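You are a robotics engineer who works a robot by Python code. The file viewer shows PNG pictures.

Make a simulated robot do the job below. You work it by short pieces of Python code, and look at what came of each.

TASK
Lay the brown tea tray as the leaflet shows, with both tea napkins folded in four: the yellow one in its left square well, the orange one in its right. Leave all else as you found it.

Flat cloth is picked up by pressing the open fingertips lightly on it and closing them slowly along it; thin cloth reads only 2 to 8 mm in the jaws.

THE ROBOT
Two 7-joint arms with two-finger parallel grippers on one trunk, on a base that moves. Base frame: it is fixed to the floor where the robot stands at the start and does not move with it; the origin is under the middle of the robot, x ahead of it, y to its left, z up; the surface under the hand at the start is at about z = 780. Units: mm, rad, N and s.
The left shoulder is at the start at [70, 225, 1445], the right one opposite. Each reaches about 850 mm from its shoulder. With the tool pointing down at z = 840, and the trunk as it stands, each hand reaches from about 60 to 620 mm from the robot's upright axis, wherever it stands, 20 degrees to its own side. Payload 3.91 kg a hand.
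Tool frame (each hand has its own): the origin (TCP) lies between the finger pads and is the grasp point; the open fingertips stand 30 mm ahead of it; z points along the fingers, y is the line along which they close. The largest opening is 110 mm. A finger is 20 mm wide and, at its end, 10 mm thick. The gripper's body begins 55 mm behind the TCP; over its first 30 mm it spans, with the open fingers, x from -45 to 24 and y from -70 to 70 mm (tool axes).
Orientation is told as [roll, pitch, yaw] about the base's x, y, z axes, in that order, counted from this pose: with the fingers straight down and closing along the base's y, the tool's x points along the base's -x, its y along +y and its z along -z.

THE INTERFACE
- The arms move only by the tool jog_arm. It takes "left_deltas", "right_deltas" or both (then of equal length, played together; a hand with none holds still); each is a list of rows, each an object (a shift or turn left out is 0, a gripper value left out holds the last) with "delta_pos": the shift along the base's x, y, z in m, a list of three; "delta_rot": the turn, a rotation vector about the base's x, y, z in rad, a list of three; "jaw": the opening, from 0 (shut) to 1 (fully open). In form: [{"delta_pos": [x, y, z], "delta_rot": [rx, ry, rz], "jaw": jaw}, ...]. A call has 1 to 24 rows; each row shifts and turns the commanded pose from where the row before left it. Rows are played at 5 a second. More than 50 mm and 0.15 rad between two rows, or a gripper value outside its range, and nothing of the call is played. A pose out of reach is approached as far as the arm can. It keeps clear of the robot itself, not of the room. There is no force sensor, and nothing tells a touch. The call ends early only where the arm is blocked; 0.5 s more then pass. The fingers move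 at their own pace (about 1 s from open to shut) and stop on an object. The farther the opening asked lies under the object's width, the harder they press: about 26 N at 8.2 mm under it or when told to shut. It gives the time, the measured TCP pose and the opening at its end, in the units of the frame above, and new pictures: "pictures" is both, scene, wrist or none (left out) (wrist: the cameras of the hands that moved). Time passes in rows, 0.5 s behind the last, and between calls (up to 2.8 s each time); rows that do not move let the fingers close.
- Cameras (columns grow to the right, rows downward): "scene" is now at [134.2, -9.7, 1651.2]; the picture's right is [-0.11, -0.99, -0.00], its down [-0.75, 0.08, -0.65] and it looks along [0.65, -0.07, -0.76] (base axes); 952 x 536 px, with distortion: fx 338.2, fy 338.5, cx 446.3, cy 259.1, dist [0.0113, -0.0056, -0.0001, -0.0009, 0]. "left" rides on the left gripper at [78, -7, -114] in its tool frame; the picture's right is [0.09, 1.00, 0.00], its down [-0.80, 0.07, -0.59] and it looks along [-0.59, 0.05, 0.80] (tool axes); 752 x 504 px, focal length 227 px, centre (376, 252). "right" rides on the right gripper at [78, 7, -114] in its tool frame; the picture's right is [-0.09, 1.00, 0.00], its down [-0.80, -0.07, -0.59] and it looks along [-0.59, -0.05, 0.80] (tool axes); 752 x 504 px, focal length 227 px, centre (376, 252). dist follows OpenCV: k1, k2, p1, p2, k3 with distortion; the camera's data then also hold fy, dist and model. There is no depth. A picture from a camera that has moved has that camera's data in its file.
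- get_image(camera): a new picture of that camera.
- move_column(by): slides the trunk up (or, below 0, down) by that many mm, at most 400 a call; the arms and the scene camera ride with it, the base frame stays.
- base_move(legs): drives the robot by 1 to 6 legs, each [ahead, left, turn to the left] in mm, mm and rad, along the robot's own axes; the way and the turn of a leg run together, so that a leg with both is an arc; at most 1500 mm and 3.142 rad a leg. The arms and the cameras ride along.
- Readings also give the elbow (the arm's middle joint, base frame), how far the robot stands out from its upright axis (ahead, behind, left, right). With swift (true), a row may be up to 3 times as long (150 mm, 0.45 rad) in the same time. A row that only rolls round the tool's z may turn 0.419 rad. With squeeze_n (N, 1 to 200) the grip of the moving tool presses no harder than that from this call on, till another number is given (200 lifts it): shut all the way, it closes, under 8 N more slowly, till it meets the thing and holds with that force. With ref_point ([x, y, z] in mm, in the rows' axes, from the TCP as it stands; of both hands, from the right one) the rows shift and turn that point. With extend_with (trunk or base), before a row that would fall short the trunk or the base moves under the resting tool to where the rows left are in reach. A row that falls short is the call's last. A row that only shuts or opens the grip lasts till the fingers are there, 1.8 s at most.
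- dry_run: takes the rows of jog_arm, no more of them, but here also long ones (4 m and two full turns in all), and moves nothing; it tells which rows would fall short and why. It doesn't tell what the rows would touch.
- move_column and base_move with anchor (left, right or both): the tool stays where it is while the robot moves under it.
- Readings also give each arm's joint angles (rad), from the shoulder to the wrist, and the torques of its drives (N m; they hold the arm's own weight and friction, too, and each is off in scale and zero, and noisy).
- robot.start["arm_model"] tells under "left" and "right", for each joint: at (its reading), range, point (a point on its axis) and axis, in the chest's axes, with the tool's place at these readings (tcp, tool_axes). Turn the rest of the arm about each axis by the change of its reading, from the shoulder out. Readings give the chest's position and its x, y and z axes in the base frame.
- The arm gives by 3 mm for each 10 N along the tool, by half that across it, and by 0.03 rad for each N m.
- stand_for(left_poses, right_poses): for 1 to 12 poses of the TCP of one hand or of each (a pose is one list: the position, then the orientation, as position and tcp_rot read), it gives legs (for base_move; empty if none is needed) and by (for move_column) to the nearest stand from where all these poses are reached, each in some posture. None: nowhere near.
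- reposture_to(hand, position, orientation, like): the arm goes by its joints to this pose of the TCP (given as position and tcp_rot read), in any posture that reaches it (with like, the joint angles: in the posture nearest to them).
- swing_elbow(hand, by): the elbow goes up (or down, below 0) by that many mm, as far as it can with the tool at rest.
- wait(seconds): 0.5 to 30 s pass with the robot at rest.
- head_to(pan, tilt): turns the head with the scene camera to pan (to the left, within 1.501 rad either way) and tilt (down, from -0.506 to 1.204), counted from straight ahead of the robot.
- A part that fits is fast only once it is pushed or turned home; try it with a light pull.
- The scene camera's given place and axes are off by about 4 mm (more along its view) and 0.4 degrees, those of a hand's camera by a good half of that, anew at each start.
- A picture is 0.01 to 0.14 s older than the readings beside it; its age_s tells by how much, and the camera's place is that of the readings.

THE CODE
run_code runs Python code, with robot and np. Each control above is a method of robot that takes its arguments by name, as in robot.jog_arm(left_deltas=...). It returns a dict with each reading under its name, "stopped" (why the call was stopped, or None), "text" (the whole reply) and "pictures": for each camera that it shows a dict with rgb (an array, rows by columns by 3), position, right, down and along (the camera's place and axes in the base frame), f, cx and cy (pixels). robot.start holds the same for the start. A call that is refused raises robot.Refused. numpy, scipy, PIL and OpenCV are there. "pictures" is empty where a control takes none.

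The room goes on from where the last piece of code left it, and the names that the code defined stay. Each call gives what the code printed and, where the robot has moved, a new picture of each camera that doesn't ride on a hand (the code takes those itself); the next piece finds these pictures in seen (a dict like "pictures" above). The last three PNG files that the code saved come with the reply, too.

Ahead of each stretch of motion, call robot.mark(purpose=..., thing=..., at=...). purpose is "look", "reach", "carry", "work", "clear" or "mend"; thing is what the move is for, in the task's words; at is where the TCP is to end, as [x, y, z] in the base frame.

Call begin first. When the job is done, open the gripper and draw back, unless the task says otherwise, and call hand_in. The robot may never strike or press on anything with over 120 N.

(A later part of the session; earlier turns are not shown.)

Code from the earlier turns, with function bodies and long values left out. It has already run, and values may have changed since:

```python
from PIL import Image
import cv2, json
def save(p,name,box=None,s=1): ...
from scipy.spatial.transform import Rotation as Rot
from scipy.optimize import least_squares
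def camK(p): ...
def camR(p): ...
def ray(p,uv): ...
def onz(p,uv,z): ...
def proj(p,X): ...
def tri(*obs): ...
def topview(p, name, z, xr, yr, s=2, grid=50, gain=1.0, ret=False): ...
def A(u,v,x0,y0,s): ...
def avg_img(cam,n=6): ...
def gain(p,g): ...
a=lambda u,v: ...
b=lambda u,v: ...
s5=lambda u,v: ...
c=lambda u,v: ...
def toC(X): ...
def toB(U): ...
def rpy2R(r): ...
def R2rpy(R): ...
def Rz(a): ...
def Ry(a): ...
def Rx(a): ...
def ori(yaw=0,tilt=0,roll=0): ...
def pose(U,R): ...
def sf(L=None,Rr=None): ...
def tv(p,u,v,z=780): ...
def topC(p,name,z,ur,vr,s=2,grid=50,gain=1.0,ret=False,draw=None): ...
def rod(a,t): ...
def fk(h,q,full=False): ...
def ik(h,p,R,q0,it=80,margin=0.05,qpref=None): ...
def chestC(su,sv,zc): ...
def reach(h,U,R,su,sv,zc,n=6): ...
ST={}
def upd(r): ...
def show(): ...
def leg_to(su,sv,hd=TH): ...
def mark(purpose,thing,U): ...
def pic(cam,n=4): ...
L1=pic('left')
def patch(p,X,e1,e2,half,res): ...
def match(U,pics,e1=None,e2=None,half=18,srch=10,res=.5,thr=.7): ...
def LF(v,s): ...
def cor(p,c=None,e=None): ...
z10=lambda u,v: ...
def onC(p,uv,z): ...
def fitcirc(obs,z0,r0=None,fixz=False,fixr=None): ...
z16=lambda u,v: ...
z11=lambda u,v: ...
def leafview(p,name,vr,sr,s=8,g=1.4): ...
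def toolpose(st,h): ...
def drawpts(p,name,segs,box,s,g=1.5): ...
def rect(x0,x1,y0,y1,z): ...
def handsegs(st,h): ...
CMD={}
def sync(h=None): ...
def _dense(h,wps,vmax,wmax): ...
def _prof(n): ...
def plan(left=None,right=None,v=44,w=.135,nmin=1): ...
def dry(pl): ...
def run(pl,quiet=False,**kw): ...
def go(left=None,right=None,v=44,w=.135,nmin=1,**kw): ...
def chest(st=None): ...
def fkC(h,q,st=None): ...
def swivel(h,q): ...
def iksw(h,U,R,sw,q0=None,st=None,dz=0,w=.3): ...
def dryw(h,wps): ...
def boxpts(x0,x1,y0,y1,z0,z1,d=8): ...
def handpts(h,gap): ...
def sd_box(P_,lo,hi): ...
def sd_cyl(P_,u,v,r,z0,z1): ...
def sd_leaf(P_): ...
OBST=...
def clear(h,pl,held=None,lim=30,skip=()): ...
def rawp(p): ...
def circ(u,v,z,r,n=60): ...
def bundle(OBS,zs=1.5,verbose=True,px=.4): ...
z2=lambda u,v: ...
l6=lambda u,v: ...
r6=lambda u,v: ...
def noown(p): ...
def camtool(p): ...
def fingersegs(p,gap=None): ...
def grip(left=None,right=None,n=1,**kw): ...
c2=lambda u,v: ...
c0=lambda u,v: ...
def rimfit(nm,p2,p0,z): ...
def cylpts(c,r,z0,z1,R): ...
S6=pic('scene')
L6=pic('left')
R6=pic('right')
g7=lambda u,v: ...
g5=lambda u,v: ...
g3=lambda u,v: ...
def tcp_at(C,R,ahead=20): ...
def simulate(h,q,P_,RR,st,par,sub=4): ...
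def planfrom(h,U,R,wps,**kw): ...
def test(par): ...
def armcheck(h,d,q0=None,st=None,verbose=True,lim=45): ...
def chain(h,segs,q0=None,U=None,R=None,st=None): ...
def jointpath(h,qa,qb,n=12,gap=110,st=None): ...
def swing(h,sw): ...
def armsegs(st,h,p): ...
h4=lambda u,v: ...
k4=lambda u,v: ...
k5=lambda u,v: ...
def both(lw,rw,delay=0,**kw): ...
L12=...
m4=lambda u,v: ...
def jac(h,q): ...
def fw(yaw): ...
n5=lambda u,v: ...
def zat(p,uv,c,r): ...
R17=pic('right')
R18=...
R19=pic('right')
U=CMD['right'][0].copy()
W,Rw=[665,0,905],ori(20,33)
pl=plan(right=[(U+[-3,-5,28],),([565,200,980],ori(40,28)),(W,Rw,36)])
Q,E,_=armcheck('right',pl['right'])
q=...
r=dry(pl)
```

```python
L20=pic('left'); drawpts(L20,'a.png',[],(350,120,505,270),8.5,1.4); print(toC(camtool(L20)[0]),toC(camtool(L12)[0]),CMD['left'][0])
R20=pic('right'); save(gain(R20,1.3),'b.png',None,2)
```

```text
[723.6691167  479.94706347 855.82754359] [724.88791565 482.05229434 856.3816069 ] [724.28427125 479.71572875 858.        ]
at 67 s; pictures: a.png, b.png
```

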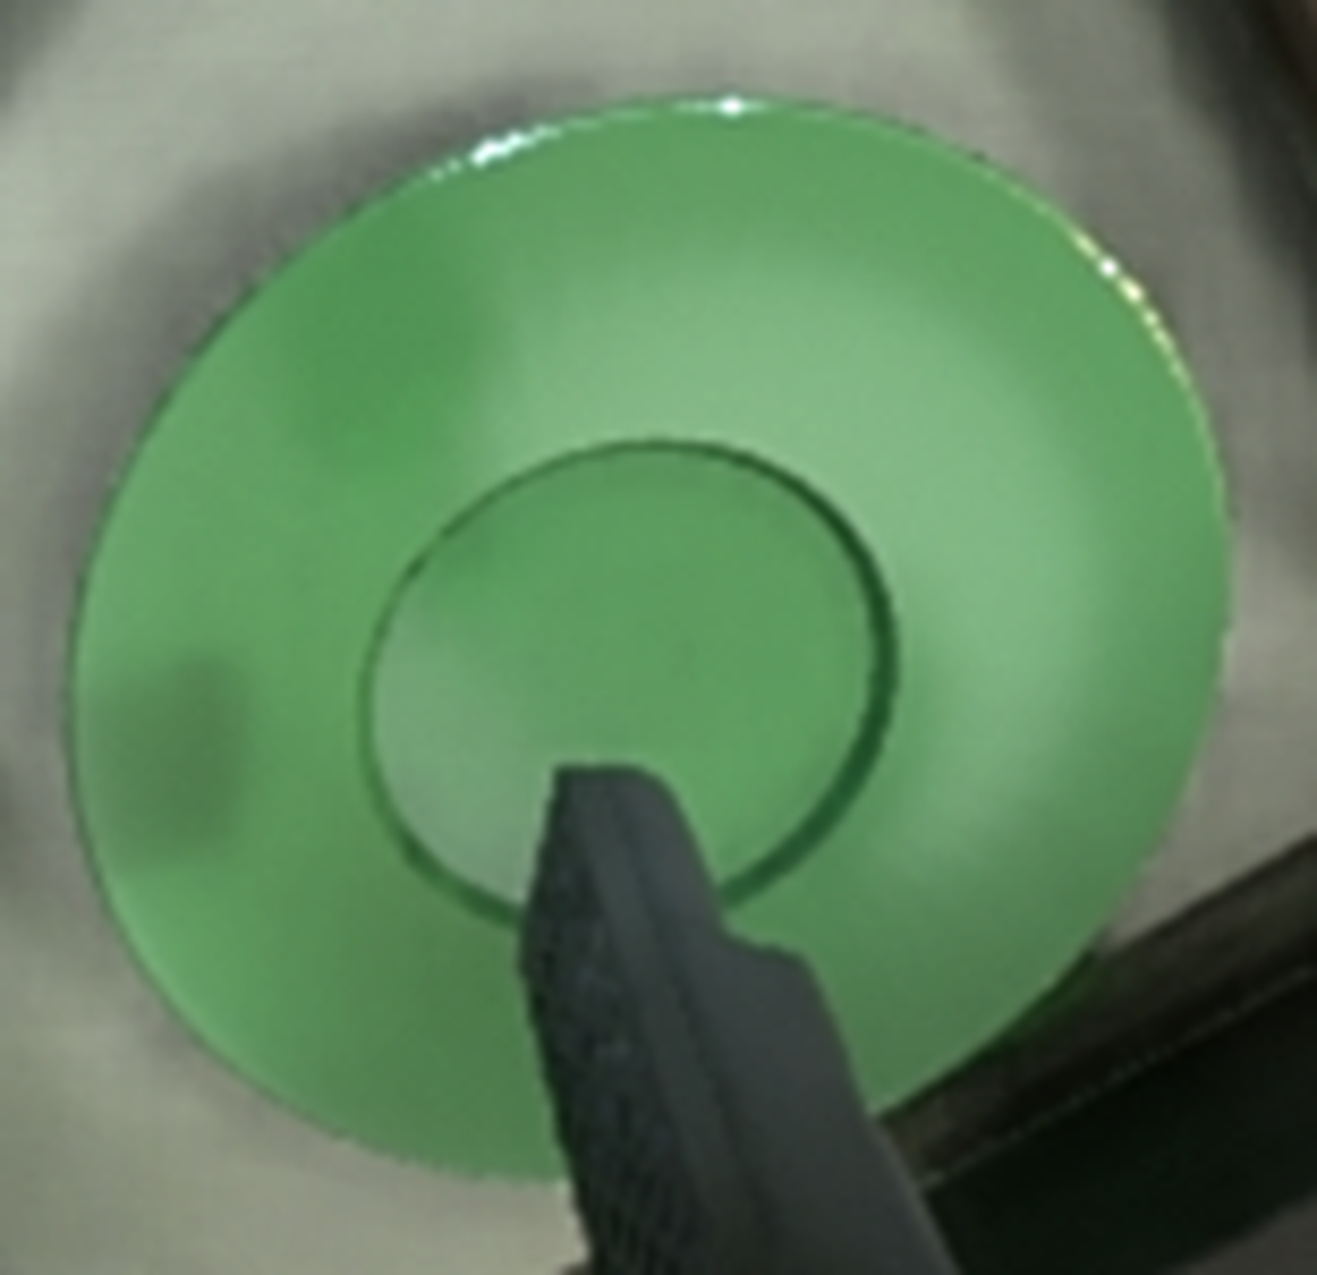

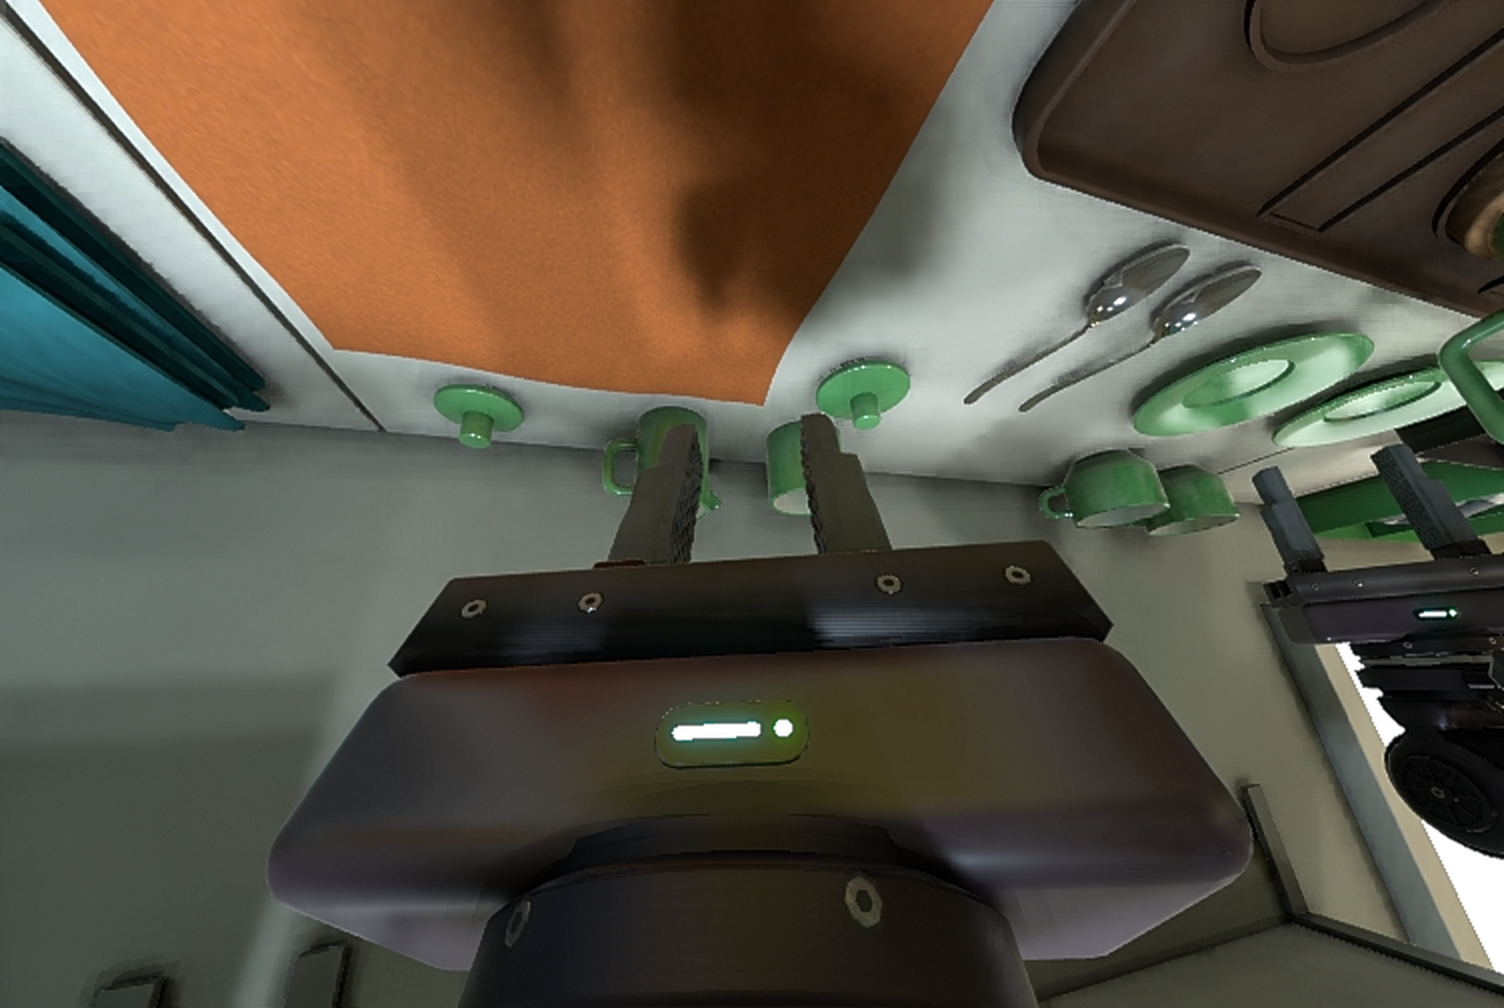

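```python
drawpts(R20,'b.png',[],(555,150,752,235),7.6,1.3)
s8=lambda u,v:A(u,v,350,120,8.5)
rim=[s8(*x) for x in [(70,700),(100,520),(200,345),(330,232),(500,143),(720,97),(920,128),(1080,228),(1185,370),(1233,560),(1210,720),(1150,865),(1020,1020),(900,1105),(520,1182),(380,1155),(230,1075),(120,925)]]
wt=[s8(*x) for x in [(358,700),(385,600),(450,515),(550,456),(660,436),(770,462),(860,535),(900,650),(880,750),(820,845),(745,903),(500,924),(420,875),(375,800)]]
wb=[s8(*x) for x in [(373,700),(397,607),(458,525),(555,466),(660,448),(760,475),(840,545),(875,650),(858,742),(805,825),(735,882),(505,903),(432,862),(388,792)]]
r6_=lambda u,v:A(u,v,535,160,7.5)
rimR6=[r6_(*x) for x in [(745,460),(790,350),(875,268),(1000,175),(1105,125),(1240,93),(1330,112),(1380,180),(1345,280),(1250,375),(1130,465),(1000,528),(870,555),(780,525)]]
wtR6=[r6_(*x) for x in [(868,400),(885,345),(950,280),(1030,232),(1110,218),(1160,240),(1165,290),(1110,355),(1020,415),(930,440)]]
wbR6=[r6_(*x) for x in [(1100,226),(1135,265),(1110,325),(1040,390),(950,425),(895,420)]]
print('rim',fitcirc([(L20,rim),(R6,rimR6)],794),'welltop',fitcirc([(L20,wt),(R6,wtR6)],788),'wellfloor',fitcirc([(L20,wb),(R6,wbR6)],785))
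for z in [792,794,796,798]: print('rim',z,fitcirc([(L20,rim)],z,fixz=True),fitcirc([(R6,rimR6)],z,fixz=True))
for z in [783,785,787,789]: print('wt',z,fitcirc([(L20,wt)],z,fixz=True),fitcirc([(R6,wtR6)],z,fixz=True),'wb',fitcirc([(L20,wb)],z,fixz=True))
```

```text
rim (array([695.8, 512.8, 791.3,  57.8]), 1.12) welltop (array([695.9, 512.9, 784.5,  28.2]), 0.95) wellfloor (array([695.8, 512.9, 782.4,  26.3]), 1.32)
rim 792 (array([695.1, 513. , 792. ,  57.9]), 0.31) (array([696.6, 510.7, 792. ,  57.1]), 0.82)
rim 794 (array([694.9, 512. , 794. ,  57.2]), 0.3) (array([695.4, 508. , 794. ,  56.8]), 0.81)
rim 796 (array([694.6, 511. , 796. ,  56.6]), 0.3) (array([694.3, 505.2, 796. ,  56.5]), 0.81)
rim 798 (array([694.4, 510. , 798. ,  55.9]), 0.3) (array([693.1, 502.5, 798. ,  56.2]), 0.8)
wt 783 (array([695.4, 513.9, 783. ,  28.3]), 0.18) (array([698.5, 514. , 783. ,  28.4]), 0.38) wb (array([695.3, 512.9, 783. ,  26.2]), 0.14)
wt 785 (array([695.1, 512.9, 785. ,  28. ]), 0.18) (array([697.3, 511.3, 785. ,  28.2]), 0.38) wb (array([695.1, 511.9, 785. ,  26. ]), 0.14)
wt 787 (array([694.9, 511.9, 787. ,  27.7]), 0.17) (array([696.2, 508.6, 787. ,  28.1]), 0.38) wb (array([694.8, 511. , 787. ,  25.7]), 0.14)
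wt 789 (array([694.7, 510.9, 789. ,  27.4]), 0.17) (array([695. , 505.9, 789. ,  27.9]), 0.37) wb (array([694.6, 510. , 789. ,  25.4]), 0.13)
at 67 s; pictures: b.png
```

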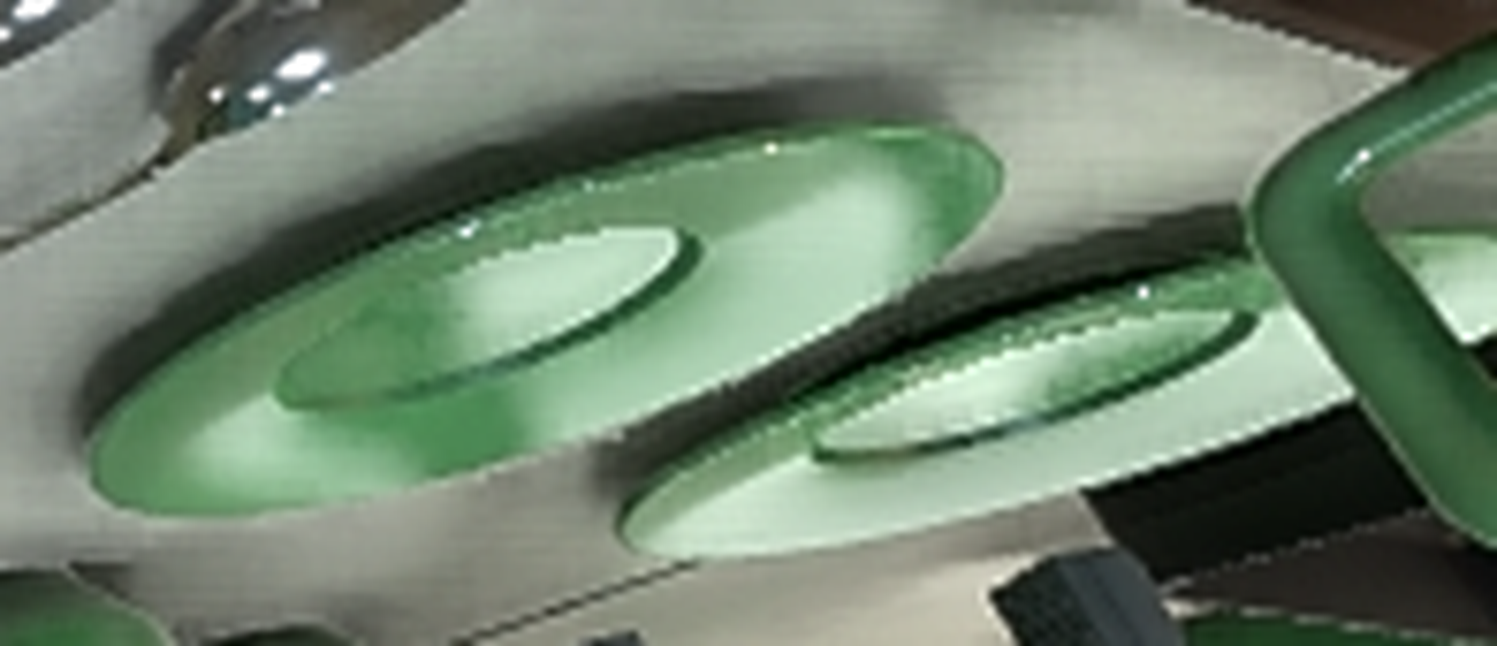

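```python
cS=np.array([695.6,512.3,0]); yw=-20
def at_d(c,yw,d,z): p=np.array(c,float)+(d+9.7)*fw(yw); p[2]=z; return p
OBST['saucerL']=lambda P_:sd_cyl(P_,695.6,512.3,57.3,788,793.5)
pl=plan(left=[(at_d(cS,yw,28,846),ori(yw),110),(at_d(cS,yw,27,822),),(at_d(cS,yw,18,818.3),)],v=22)
clear('left',pl); armcheck('left',pl['left']); r=dry(pl); print(pl['left']['P'].round(1),(pl['left']['j']*110).round())
```

```text
left clearances [(('finger', 'saucerL'), (0.5, 12.0)), (('finger', 'counter'), (8.3, 12.0)), (('finger', 'blacktray'), (16.3, 12.0)), (('finger', 'saucerR'), (17.5, 10.4))]
left maxerr 0.0 margins [1.48 0.46 2.35 1.13 1.19 0.28 2.54] maxstep 0.09 swivel [1, 1, 1, 0, 0, 0, 0, 0, 0, 0, 1, 1, 1] end [ 0.35  0.07  0.21  1.25 -0.28 -1.61 -0.29] []
12 rows; every row is in reach
[[724.3 479.7 858. ]
 [724.9 480.9 858. ]
 [726.3 483.6 857.9]
 [727.9 487.1 857.5]
 [729.1 490.2 856.9]
 [729.9 492.9 855.9]
 [730.5 495.1 854.5]
 [730.8 496.9 852.7]
 [731.  498.3 850.4]
 [731.  499.2 847.5]
 [730.8 499.6 833.8]
 [727.6 500.7 820. ]
 [721.6 502.8 818.3]] [ 56.  58.  62.  69.  75.  82.  88.  94. 101. 107. 110. 110. 110.]
at 67 s; pictures: scene
```

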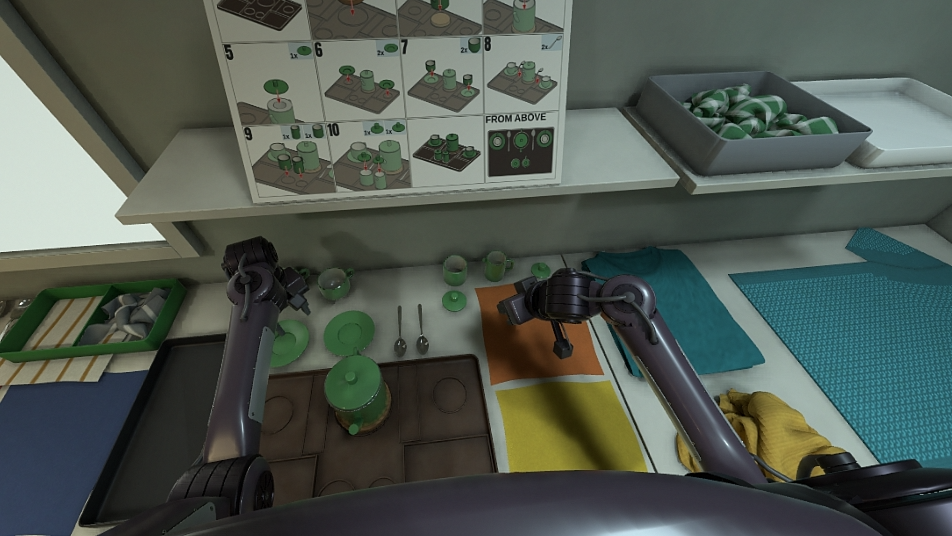

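```python
pl=plan(left=[(at_d(cS,yw,28,850)+[-2,-6,4],ori(5),110),(at_d(cS,yw,28,842),ori(yw),110),(at_d(cS,yw,27,819),)],v=16)
clear('left',pl)
mark('reach','left saucer',list(at_d(cS,yw,17,817))); run(pl)
L21=pic('left'); t21=toC(camtool(L21)[0]); print(t21)
drawpts(L21,'a.png',fingersegs(L21)+[circ(695.6,512.3,793,57.3)],(250,50,510,260),5.5,1.3)
```

```text
left clearances [(('finger', 'saucerL'), (3.8, 11.7)), (('finger', 'counter'), (9.0, 12.0)), (('finger', 'saucerR'), (17.2, 11.7)), (('finger', 'blacktray'), (22.5, 9.5))]
STOPPED time: 68.1
left_position: [821.5, 298.4, 857.9]
left_tcp_rot: [0.002, 0.005, 0.274]
left_finger_gap: 86.7
left_joint angles: [0.34, 0.056, 0.093, 1.377, 0.138, -1.726, 0.278]
left_joint torques: [15.28, 2.4, 0.29, 8.42, -0.06, 0.14, 0.01]
left_elbow: [465.1, 338.0, 1013.2]
right_position: [646.9, -160.2, 905.5]
right_tcp_rot: [0.002, -0.574, 0.103]
right_finger_gap: 35.8
right_joint angles: [-0.002, 0.483, -0.105, 1.95, -1.049, -0.958, 1.054]
right_joint torques: [9.53, 4.55, 3.93, 8.17, 0.63, 0.22, -0.18]
right_elbow: [219.4, -222.8, 1025.0]
left joints allow a turn about the tool's z of: [0.0, -3.84]
trunk travel left (down, up): [-786.0, 154.0]
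robot x, y, heading: [217.2, 147.8, -0.242]
stands out: [596.0, 265.0, 352.0, 434.0]
chest position: [224.0, 147.3, 1290.5]
chest axes: [[0.9702, -0.2423, -0.0035], [0.2423, 0.9702, 0.0003], [0.0033, -0.0011, 1.0]]
head pan, tilt: [-0.11, 0.859]
stopped in row 5 (left hand): the arm was blocked (arm near the robot's body); the commanded pose is now the measured one
left C [726.6 485.7 857.9] z [-0.005 -0.001 -1.   ] y [-0.492  0.87   0.002] gap 86.7 q [ 0.34  0.06  0.09  1.38  0.14 -1.73  0.28] elb [ 371.  439. 1013.]
right C [666.4  -1.3 905.5] z [ 0.511  0.185 -0.84 ] y [-0.338  0.941  0.002] gap 35.8 q [-0.    0.48 -0.1   1.95 -1.05 -0.96  1.05] elb [ 266. -164. 1025.]
base [175.7 195.3   0. ] -0.1 chest z 1290.5 t 68.1 stopped stopped in row 5 (left hand): the arm was blocked (arm near the robot's body); the commanded pose is now the measured one
Traceback (most recent call last):
  File "code71", line 4, in <module>
    mark('reach','left saucer',list(at_d(cS,yw,17,817))); run(pl)
                                                          ~~~^^^^
  File "code16", line 54, in run
    raise RuntimeError('stopped')
RuntimeError: stopped
at 68 s; pictures: scene
```

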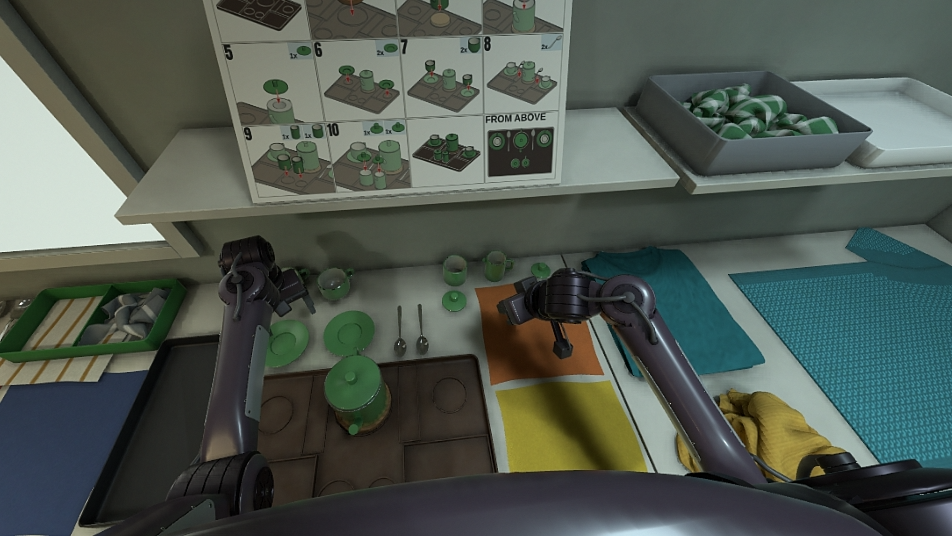

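```python
CMD['left'][2]=ST['left_finger_gap']/110
def safe(pl,purpose,thing,at,held=None,**kw):
    for h in pl: clear(h,pl,held.get(h) if isinstance(held,dict) else held); armcheck(h,pl[h])
    r=dry(pl)
    if 'every row is in reach' not in r['text']: raise RuntimeError('not run')
    mark(purpose,thing,list(at)); return run(pl,**kw)
pl=plan(left=[(at_d(cS,yw,28,846)+[0,-5,0],ori(15,5),110),(at_d(cS,yw,28,834),ori(yw,1),110),(at_d(cS,yw,27,818),ori(yw))],v=14)
safe(pl,'reach','left saucer',at_d(cS,yw,17,817))
L21=pic('left'); t21=toC(camtool(L21)[0]); print(t21)
drawpts(L21,'a.png',fingersegs(L21)+[circ(695.6,512.3,793,57.3)],(250,50,510,260),5.5,1.3)
```

```text
left clearances [(('finger', 'saucerL'), (3.8, 10.0)), (('finger', 'counter'), (8.0, 10.0)), (('finger', 'saucerR'), (17.2, 8.8)), (('finger', 'blacktray'), (19.3, 6.2))]
left maxerr 0.0 margins [1.47 0.45 2.35 1.14 1.18 0.28 2.72] maxstep 0.09 swivel [1, 0, 1, 1, 0, 0, 0, 0, 0, 1, 1] end [ 0.37  0.07  0.2   1.21 -0.28 -1.59 -0.28] []
10 rows; every row is in reach
err {'left': (array([-0.2, -0.3, -0.3]), array([ 0.05, -0.02,  0.11]))}
left C [729.8 499.4 817.7] z [ 0.     0.001 -1.   ] y [0.34  0.94  0.001] gap 109.3 q [ 0.36  0.07  0.2   1.24 -0.27 -1.6  -0.28] elb [ 370.  446. 1018.]
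right C [ 6.659e+02 -6.000e-01  9.071e+02] z [ 0.511  0.185 -0.84 ] y [-0.338  0.941  0.002] gap 35.8 q [-0.    0.48 -0.1   1.95 -1.05 -0.96  1.05] elb [ 266. -164. 1025.]
base [175.7 195.3   0. ] -0.1 chest z 1290.5 t 70.6 stopped None
[729.64799877 500.10684205 816.3250607 ]
at 71 s; pictures: scene, a.png
```

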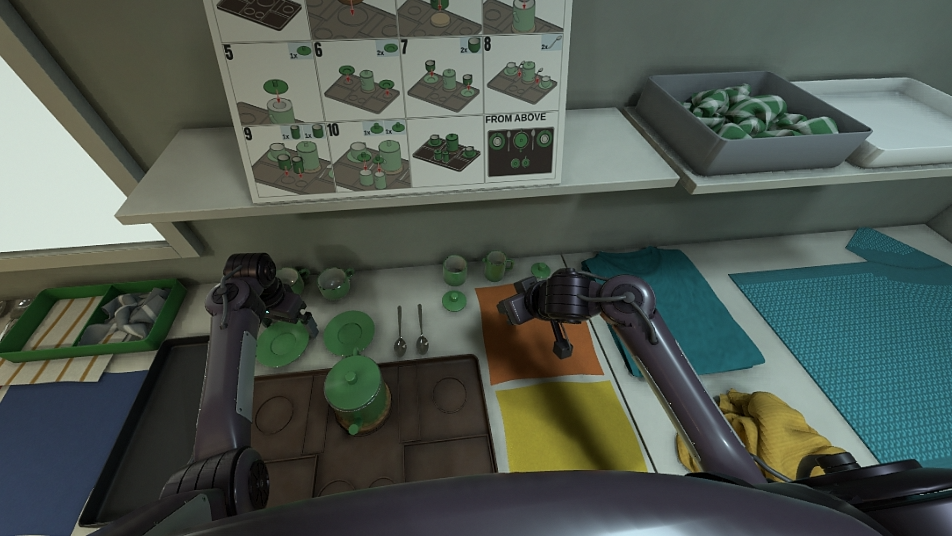

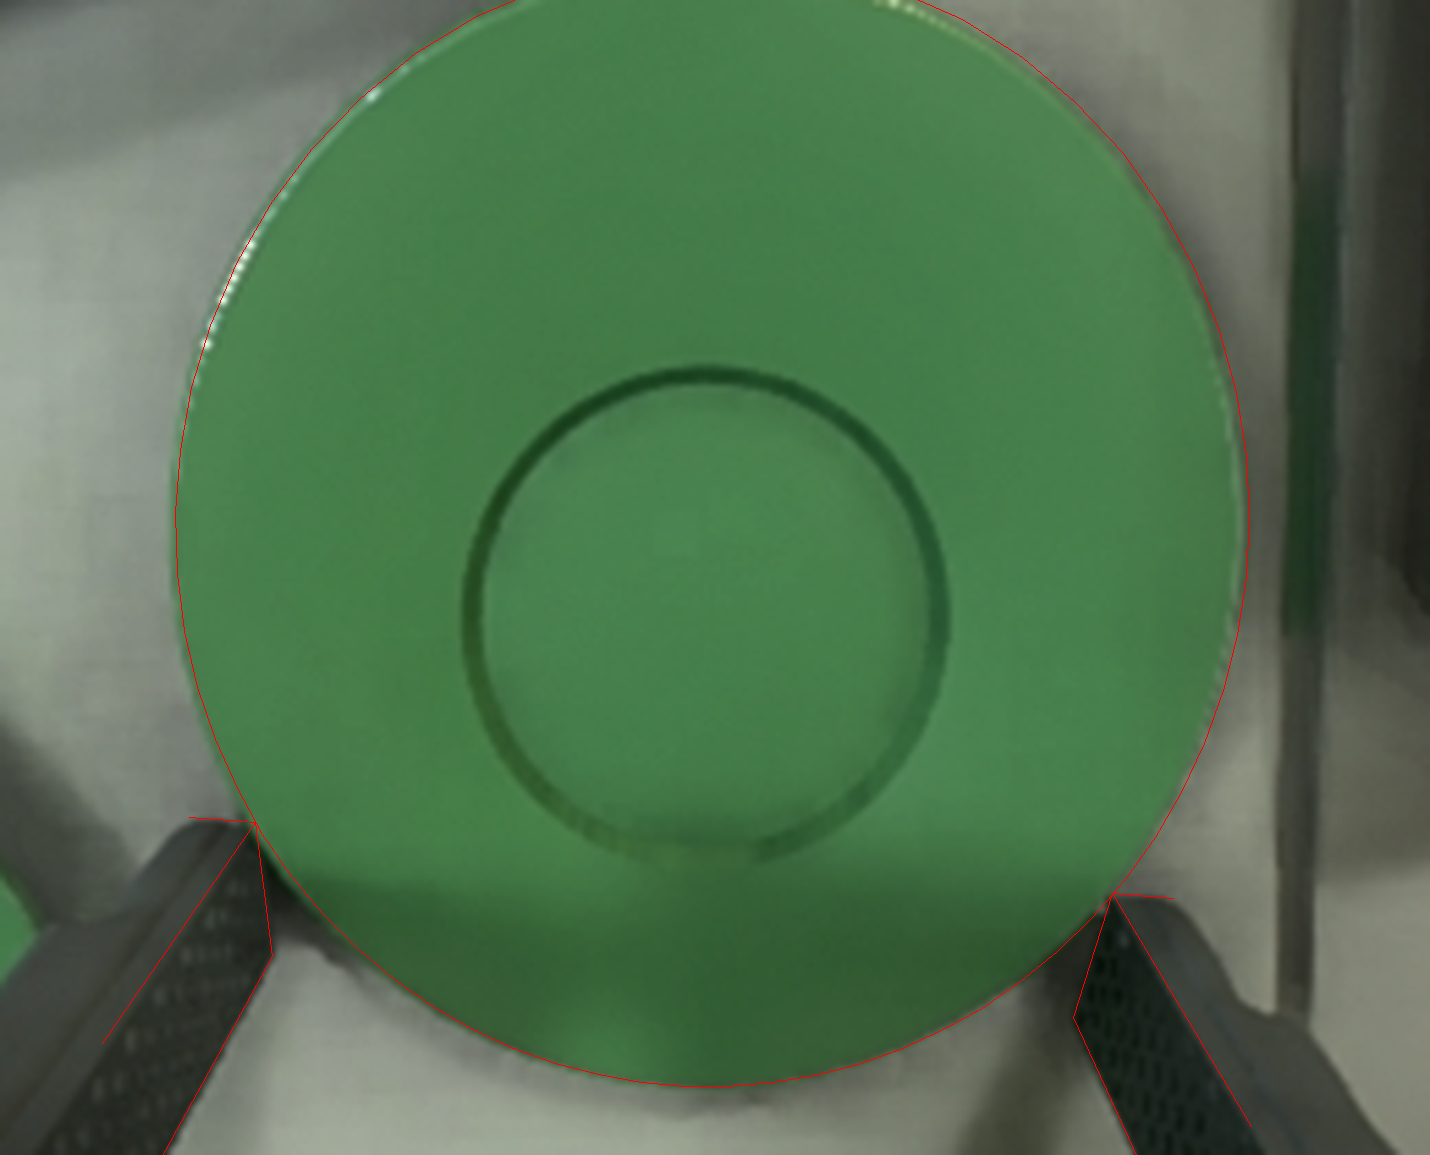

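```python
U=CMD['left'][0].copy()
mark('reach','left saucer',list(U-10*fw(yw)))
go(left=[(U-10*fw(yw)+[-.1,-.4,-1],)],v=5)
grip(left=0,squeeze_n=14)
L22=pic('left')
mark('carry','left saucer',list(CMD['left'][0]+[0,0,9]))
go(left=[(CMD['left'][0]+[0,0,9],)],v=5)
L23=pic('left')
def pair(ps,name,box,s,g=1.3,extra=None):
    ims=[drawpts(p,None,(fingersegs(p) if p['cam']!='scene' else [])+(extra or []),box,s,g) for p in ps]
    I=Image.new('RGB',(sum(i.width for i in ims),ims[0].height)); x=0
    for i in ims: I.paste(i,(x,0)); x+=i.width
    I.save(name)
pair([L22,L23],'a.png',(260,50,500,260),3.2)
```

```text
err {'left': (array([-0.3, -0.5,  0.4]), array([ 0.05, -0.02,  0.11]))}
left C [720.3 502.3 817.4] z [ 0.     0.001 -1.   ] y [0.34  0.94  0.001] gap 109.3 q [ 0.32  0.06  0.22  1.28 -0.28 -1.61 -0.29] elb [ 364.  444. 1012.]
right C [ 6.659e+02 -7.000e-01  9.071e+02] z [ 0.51   0.182 -0.841] y [-0.335  0.942  0.001] gap 35.8 q [-0.    0.48 -0.1   1.95 -1.05 -0.96  1.05] elb [ 266. -164. 1025.]
base [175.7 195.3   0. ] -0.1 chest z 1290.5 t 72.3 stopped None
gaps 108.4 35.8 None
err {'left': (array([-0.5,  0.9, -1.6]), array([0.04, 0.11, 0.11]))}
left C [720.1 503.7 824.4] z [-0.002  0.001 -1.   ] y [ 0.34  0.94 -0.  ] gap 107.4 q [ 0.33  0.06  0.23  1.31 -0.28 -1.64 -0.29] elb [ 364.  445. 1014.]
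right C [ 6.659e+02 -6.000e-01  9.071e+02] z [ 0.508  0.185 -0.841] y [-0.339  0.941  0.002] gap 35.8 q [-0.    0.48 -0.1   1.95 -1.05 -0.96  1.05] elb [ 266. -164. 1025.]
base [175.7 195.3   0. ] -0.1 chest z 1290.5 t 74.2 stopped None
at 74 s; pictures: scene, a.png
```

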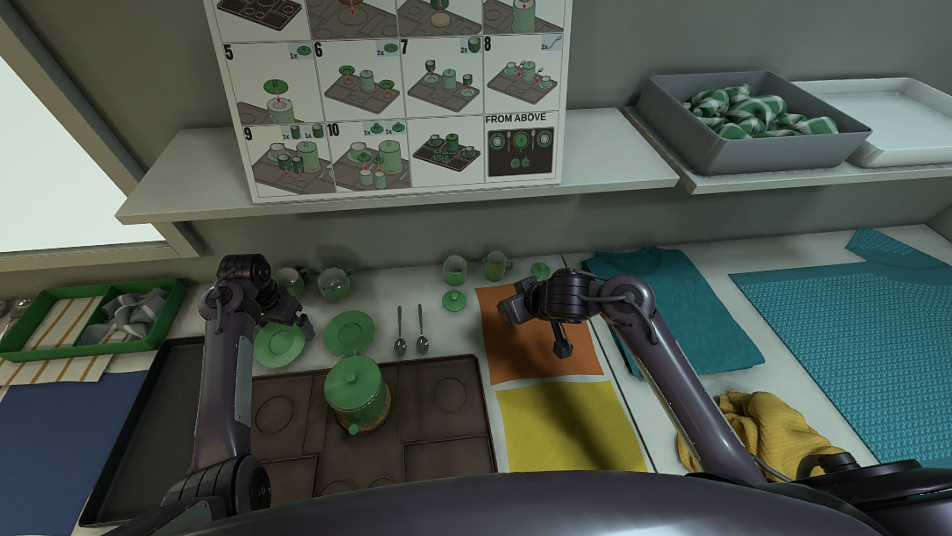

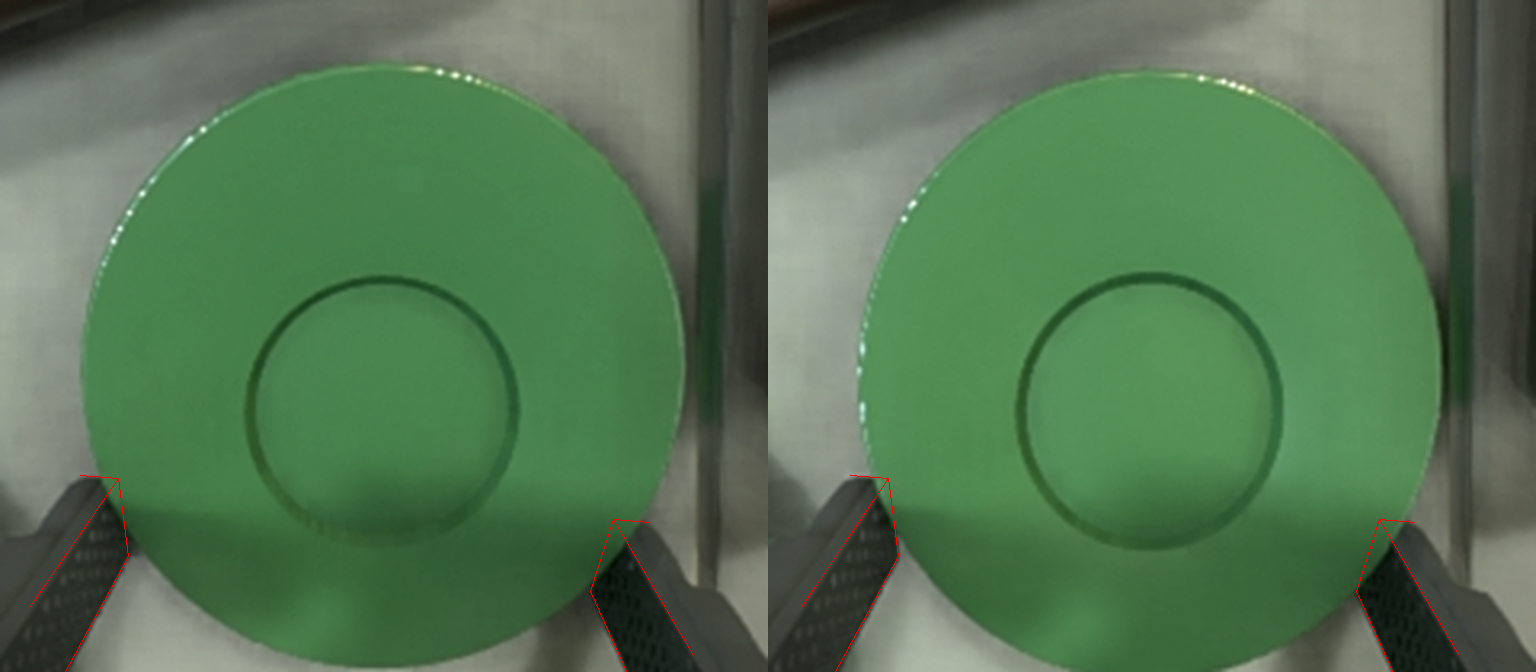

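```python
def edge_pts(p,pts3,mode,span=3.0):
    "refine projected outline points along the image normal; mode 'green' (green to grey) or 'dark' (dark line)"
    q=cor(p); uv=proj(q,pts3); tg=np.gradient(uv,axis=0); nr=np.c_[tg[:,1],-tg[:,0]]; nr/=np.linalg.norm(nr,axis=1)[:,None]
    c=uv.mean(0); nr*=np.sign(((uv-c)*nr).sum(1))[:,None]
    im=p['rgb'].astype(np.float32)
    ch=(im[...,1]-.5*(im[...,0]+im[...,2]))/(im.sum(2)+30) if mode=='green' else im.mean(2)
    s=np.arange(-span*2,span*2+.01,.25); out=[];ok=[]
    for a_,n_ in zip(uv,nr):
        P_=(a_+s[:,None]*n_).astype(np.float32); v=cv2.remap(ch,P_[None,:,0],P_[None,:,1],cv2.INTER_CUBIC)[0]
        if mode=='green':
            g_=-np.gradient(cv2.GaussianBlur(v[None],(0,0),2)[0]); i=np.argmax(g_); good=(v[:6].mean()-v[-6:].mean())>.04
        else:
            vs=cv2.GaussianBlur(v[None],(0,0),3)[0]; i=np.argmin(vs); good=(min(vs[0],vs[-1])-vs[i])>4
        out.append(a_+s[i]*n_); ok.append(good and 2<i<len(s)-3)
    return np.array(out),np.array(ok)
def saucer_pts(x,r,dz,n=48):
    t=np.linspace(0,2*np.pi,n,endpoint=False); R=Rot.from_rotvec([x[3],x[4],0]).as_matrix()
    return toB(np.c_[r*np.cos(t),r*np.sin(t),np.full(n,dz)]@R.T+x[:3])
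def fit_saucer(ps,x0,RR=57.4,rw=26.95,dzw=-8.0,span=3,verbose=True):
    x=np.array(x0,float)
    for rep in range(2):
        ob=[]
        for p in ps:
            for r,dz,mode in [(RR,0,'green'),(rw,dzw,'dark')]:
                uv,ok=edge_pts(p,saucer_pts(x,r,dz),mode,span if rep==0 else 1.6); ob.append((cor(p),uv[ok],r,dz))
        def f(x):
            R=Rot.from_rotvec([x[3],x[4],0]).as_matrix(); res=[]
            for q,uv,r,dz in ob:
                if not len(uv): continue
                o=(toC(q['position'])-x[:3])@R; v=toC(ray(q,uv))@R; P_=o+v*((dz-o[2])/v[:,2])[:,None]; res.append(np.hypot(P_[:,0],P_[:,1])-r)
            return np.concatenate(res)
        s=least_squares(f,x,loss='cauchy',f_scale=.3,x_scale=[1,1,1,.02,.02]); x=s.x
    if verbose: print('saucer',x[:3].round(1),'tilt deg',np.degrees(x[3:]).round(1),'n',[len(o[1]) for o in ob],'med',np.median(np.abs(s.fun)).round(2))
    return x
for p,x0 in [(L20,[695,512.4,793,0,0]),(L21,[695.6,511.8,793,0,0]),(L22,[695.6,511.8,793,0,0]),(L23,[695.6,511.8,799,0,0])]:
    x=fit_saucer([p],x0); t=toC(camtool(p)[0]); print('   rel',((x[:3]-t)@fw(yw)).round(1),((x[:3]-t)@fw(yw+90)).round(1),(x[2]-t[2]).round(1),t.round(1))
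```

```text
saucer [695.6 512.5 793. ] tilt deg [-0.9  1.2] n [40, 41] med 0.17
   rel -37.5 21.0 -62.8 [723.7 479.9 855.8]
saucer [695.8 511.6 792.5] tilt deg [-0.2  0.4] n [48, 41] med 0.14
   rel -35.7 -0.8 -23.8 [729.6 500.1 816.3]
saucer [696.7 514.1 793.5] tilt deg [-0.2  0.3] n [48, 38] med 0.14
   rel -26.1 0.9 -22.8 [720.9 504.3 816.2]
saucer [694.5 514.  799.5] tilt deg [-3.1 -9.9] n [44, 44] med 0.16
   rel -26.9 0.8 -26.3 [719.5 504.1 825.7]
at 74 s; pictures: none, as the robot has not moved
```

```python
mark('carry','left saucer',list(CMD['left'][0]+[0,0,7]))
grip(left=0,squeeze_n=200)
L24=pic('left',2)
go(left=[(CMD['left'][0]+[0,0,7],)],v=5)
L25=pic('left',2)
for p,x0 in [(L24,[694.5,514,799.5,-.05,-.17]),(L25,[694.5,514,805,-.08,-.25])]:
    x=fit_saucer([p],x0,span=5); t=toC(camtool(p)[0]); print('   rel',((x[:3]-t)@fw(yw)).round(1),((x[:3]-t)@fw(yw+90)).round(1),(x[2]-t[2]).round(1),t.round(1))
pair([L24,L25],'a.png',(260,50,500,270),3.2)
R25=pic('right'); drawpts(R25,'b.png',[],(600,150,752,260),8,1.3)
```

```text
gaps 105.2 35.8 None
err {'left': (array([-0.1,  0.8, -0.1]), array([-0.04, -0.29,  0.11]))}
left C [720.5 503.6 832.9] z [ 0.005 -0.001 -1.   ] y [0.34  0.94  0.001] gap 105.1 q [ 0.32  0.05  0.23  1.33 -0.29 -1.65 -0.3 ] elb [ 364.  443. 1013.]
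right C [ 6.659e+02 -6.000e-01  9.071e+02] z [ 0.508  0.185 -0.841] y [-0.339  0.941  0.002] gap 35.8 q [-0.    0.48 -0.1   1.95 -1.05 -0.96  1.05] elb [ 266. -164. 1025.]
base [175.7 195.3   0. ] -0.1 chest z 1290.5 t 75.6 stopped None
saucer [693.2 514.9 798.6] tilt deg [-3.8 -9.1] n [45, 41] med 0.1
   rel -28.8 1.1 -26.7 [719.9 504.  825.3]
saucer [693.7 514.3 804.3] tilt deg [-3.7 -9.1] n [45, 41] med 0.11
   rel -28.9 1.0 -26.6 [720.5 503.5 830.9]
at 76 s; pictures: scene, a.png, b.png
```

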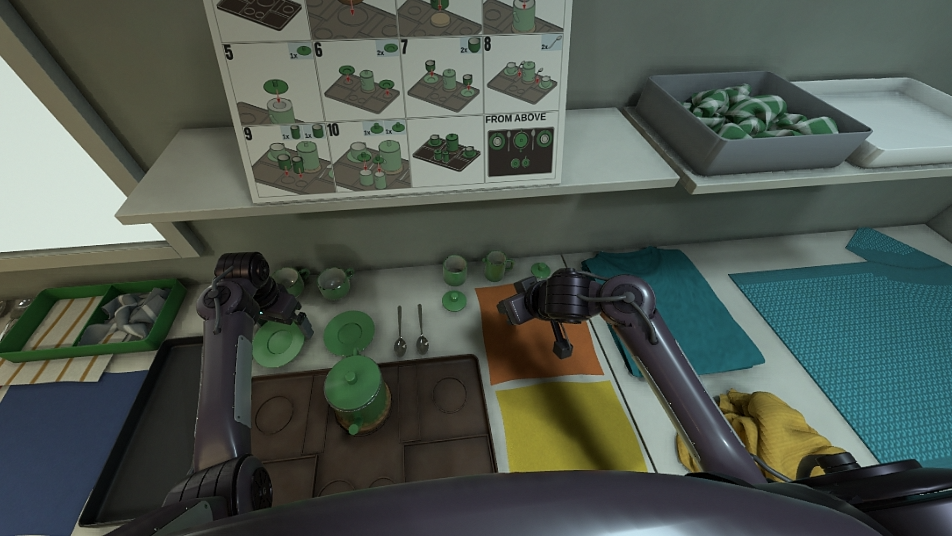

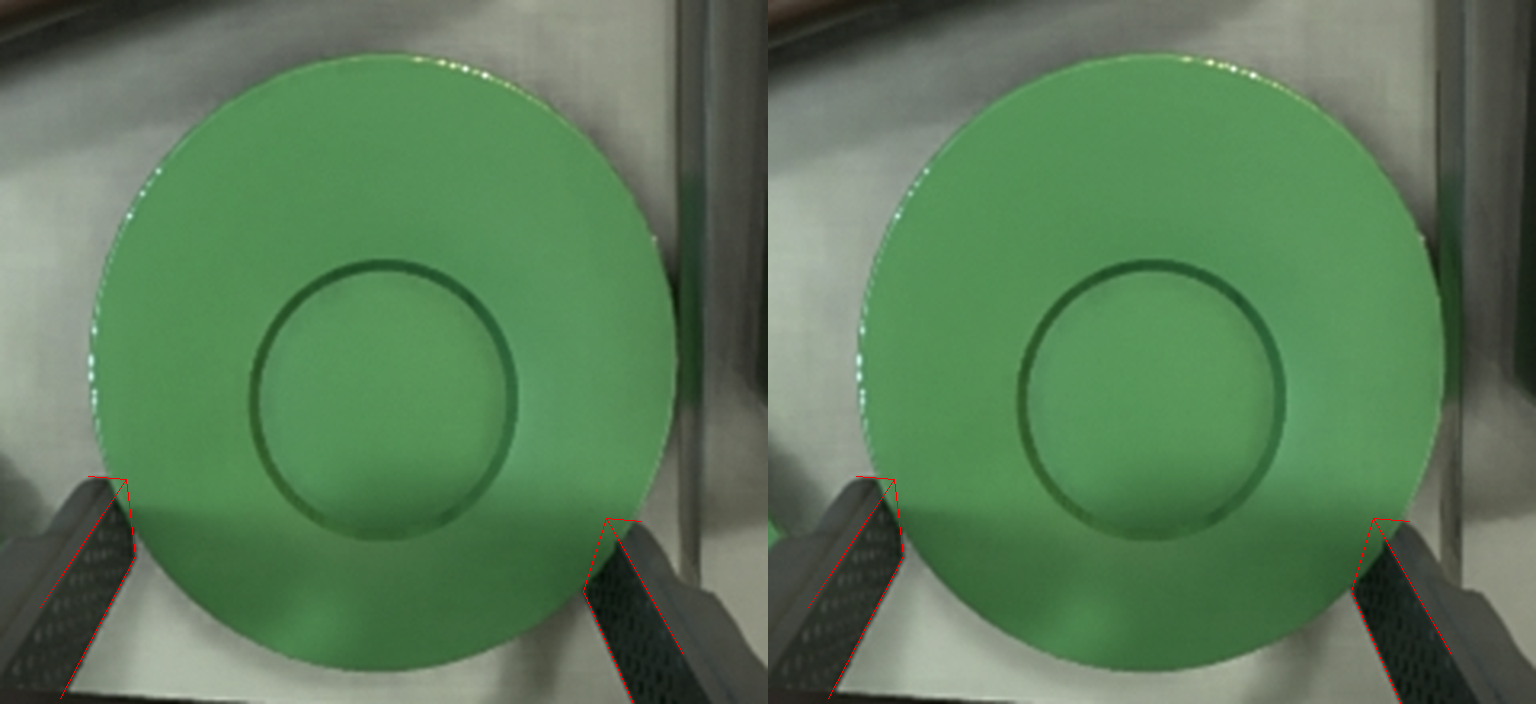

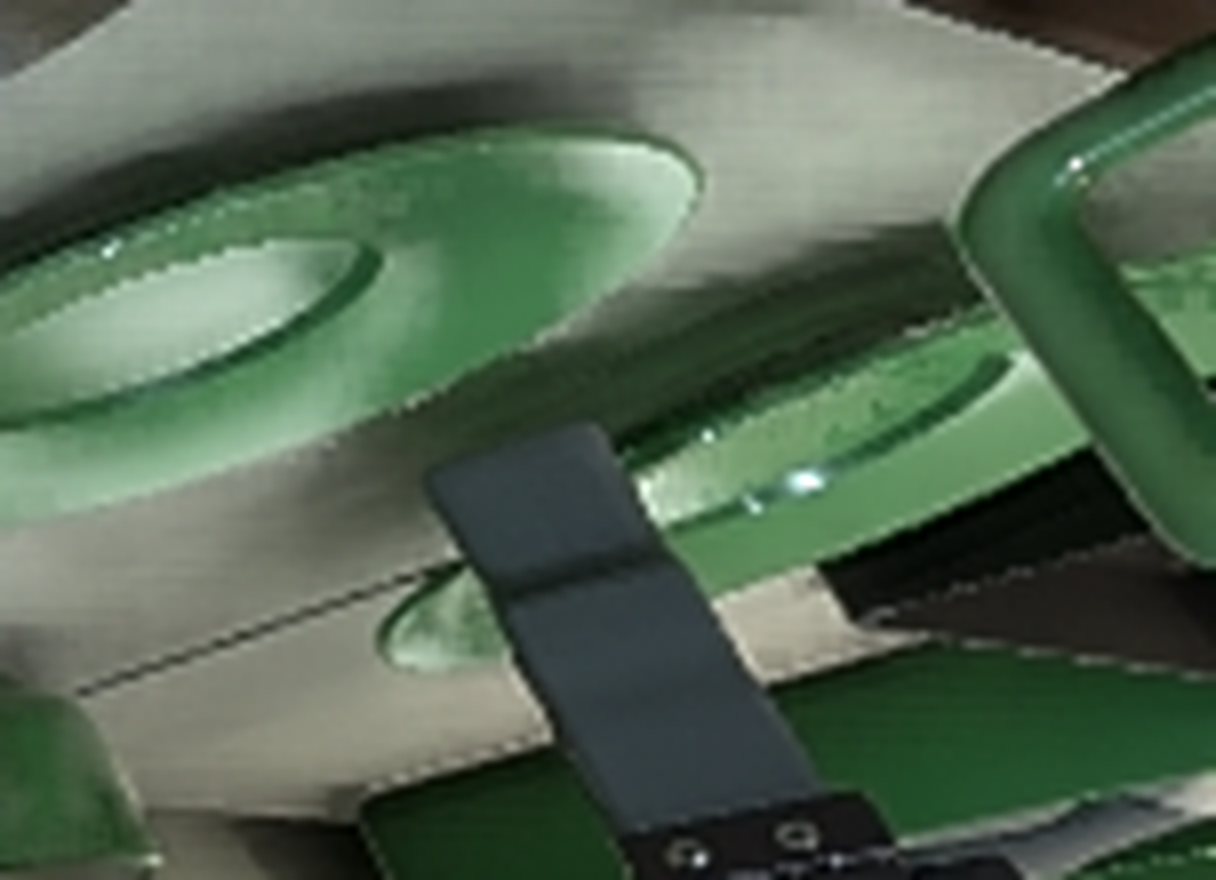

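```python
def at_u(p,uv,u):
    q=cor(p); o=toC(q['position']); v=toC(ray(q,uv)); return o+v*(u-o[0])/v[0]
print([at_u(L6,g3(*x),622).round(1) for x in [(200,654),(1150,743)]],[onC(L6,g3(*x),785.5).round(1) for x in [(200,612),(1150,700)]])
print([onC(R17,n5(*x),z).round(1) for x in [(900,362),(1300,452)] for z in (797,800,803)])
print([onC(L12,A(*x,220,90,4.4),z).round(1) for x in [(1290,240),(1440,460)] for z in (797,800,803)])
I1=topC(L1,None,787,(440,640),(400,600),3.6,25,1.8); I2=topC(S6,None,787,(440,640),(400,600),3.6,25,2)
I=Image.new('RGB',(1440,720)); I.paste(I1,(0,0)); I.paste(I2,(720,0)); I.save('a.png')
U=CMD['left'][0].copy()
for y2,zc,tl_ in [(-20,853,0),(-30,853,0),(-30,857,4)]:
    e=at_d([543.5,498,0],y2,19.3,838)
    dryw('left',[([712,502,zc],ori(y2,tl_)),([600,490,zc],ori(y2,tl_)),(e+[0,0,zc-838],ori(y2,tl_)),(e,ori(y2)),(e-[0,0,17],ori(y2))])
```

```text
[array([622. , 181.3, 797. ]), array([622. , 462.6, 800.9])] [array([618.8, 180.6, 785.5]), array([624.7, 465.4, 785.5])]
[array([621.6, 123. , 797. ]), array([619.6, 121.6, 800. ]), array([617.6, 120.2, 803. ]), array([621.5, 172.3, 797. ]), array([619.5, 169.4, 800. ]), array([617.5, 166.6, 803. ])]
[array([621.4, 512.9, 797. ]), array([622.3, 511.4, 800. ]), array([623.2, 509.9, 803. ]), array([614.3, 567.9, 797. ]), array([615.3, 565.4, 800. ]), array([616.3, 563. , 803. ])]
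every row is in reach
every row is in reach
every row is in reach
at 76 s; pictures: scene, a.png
```

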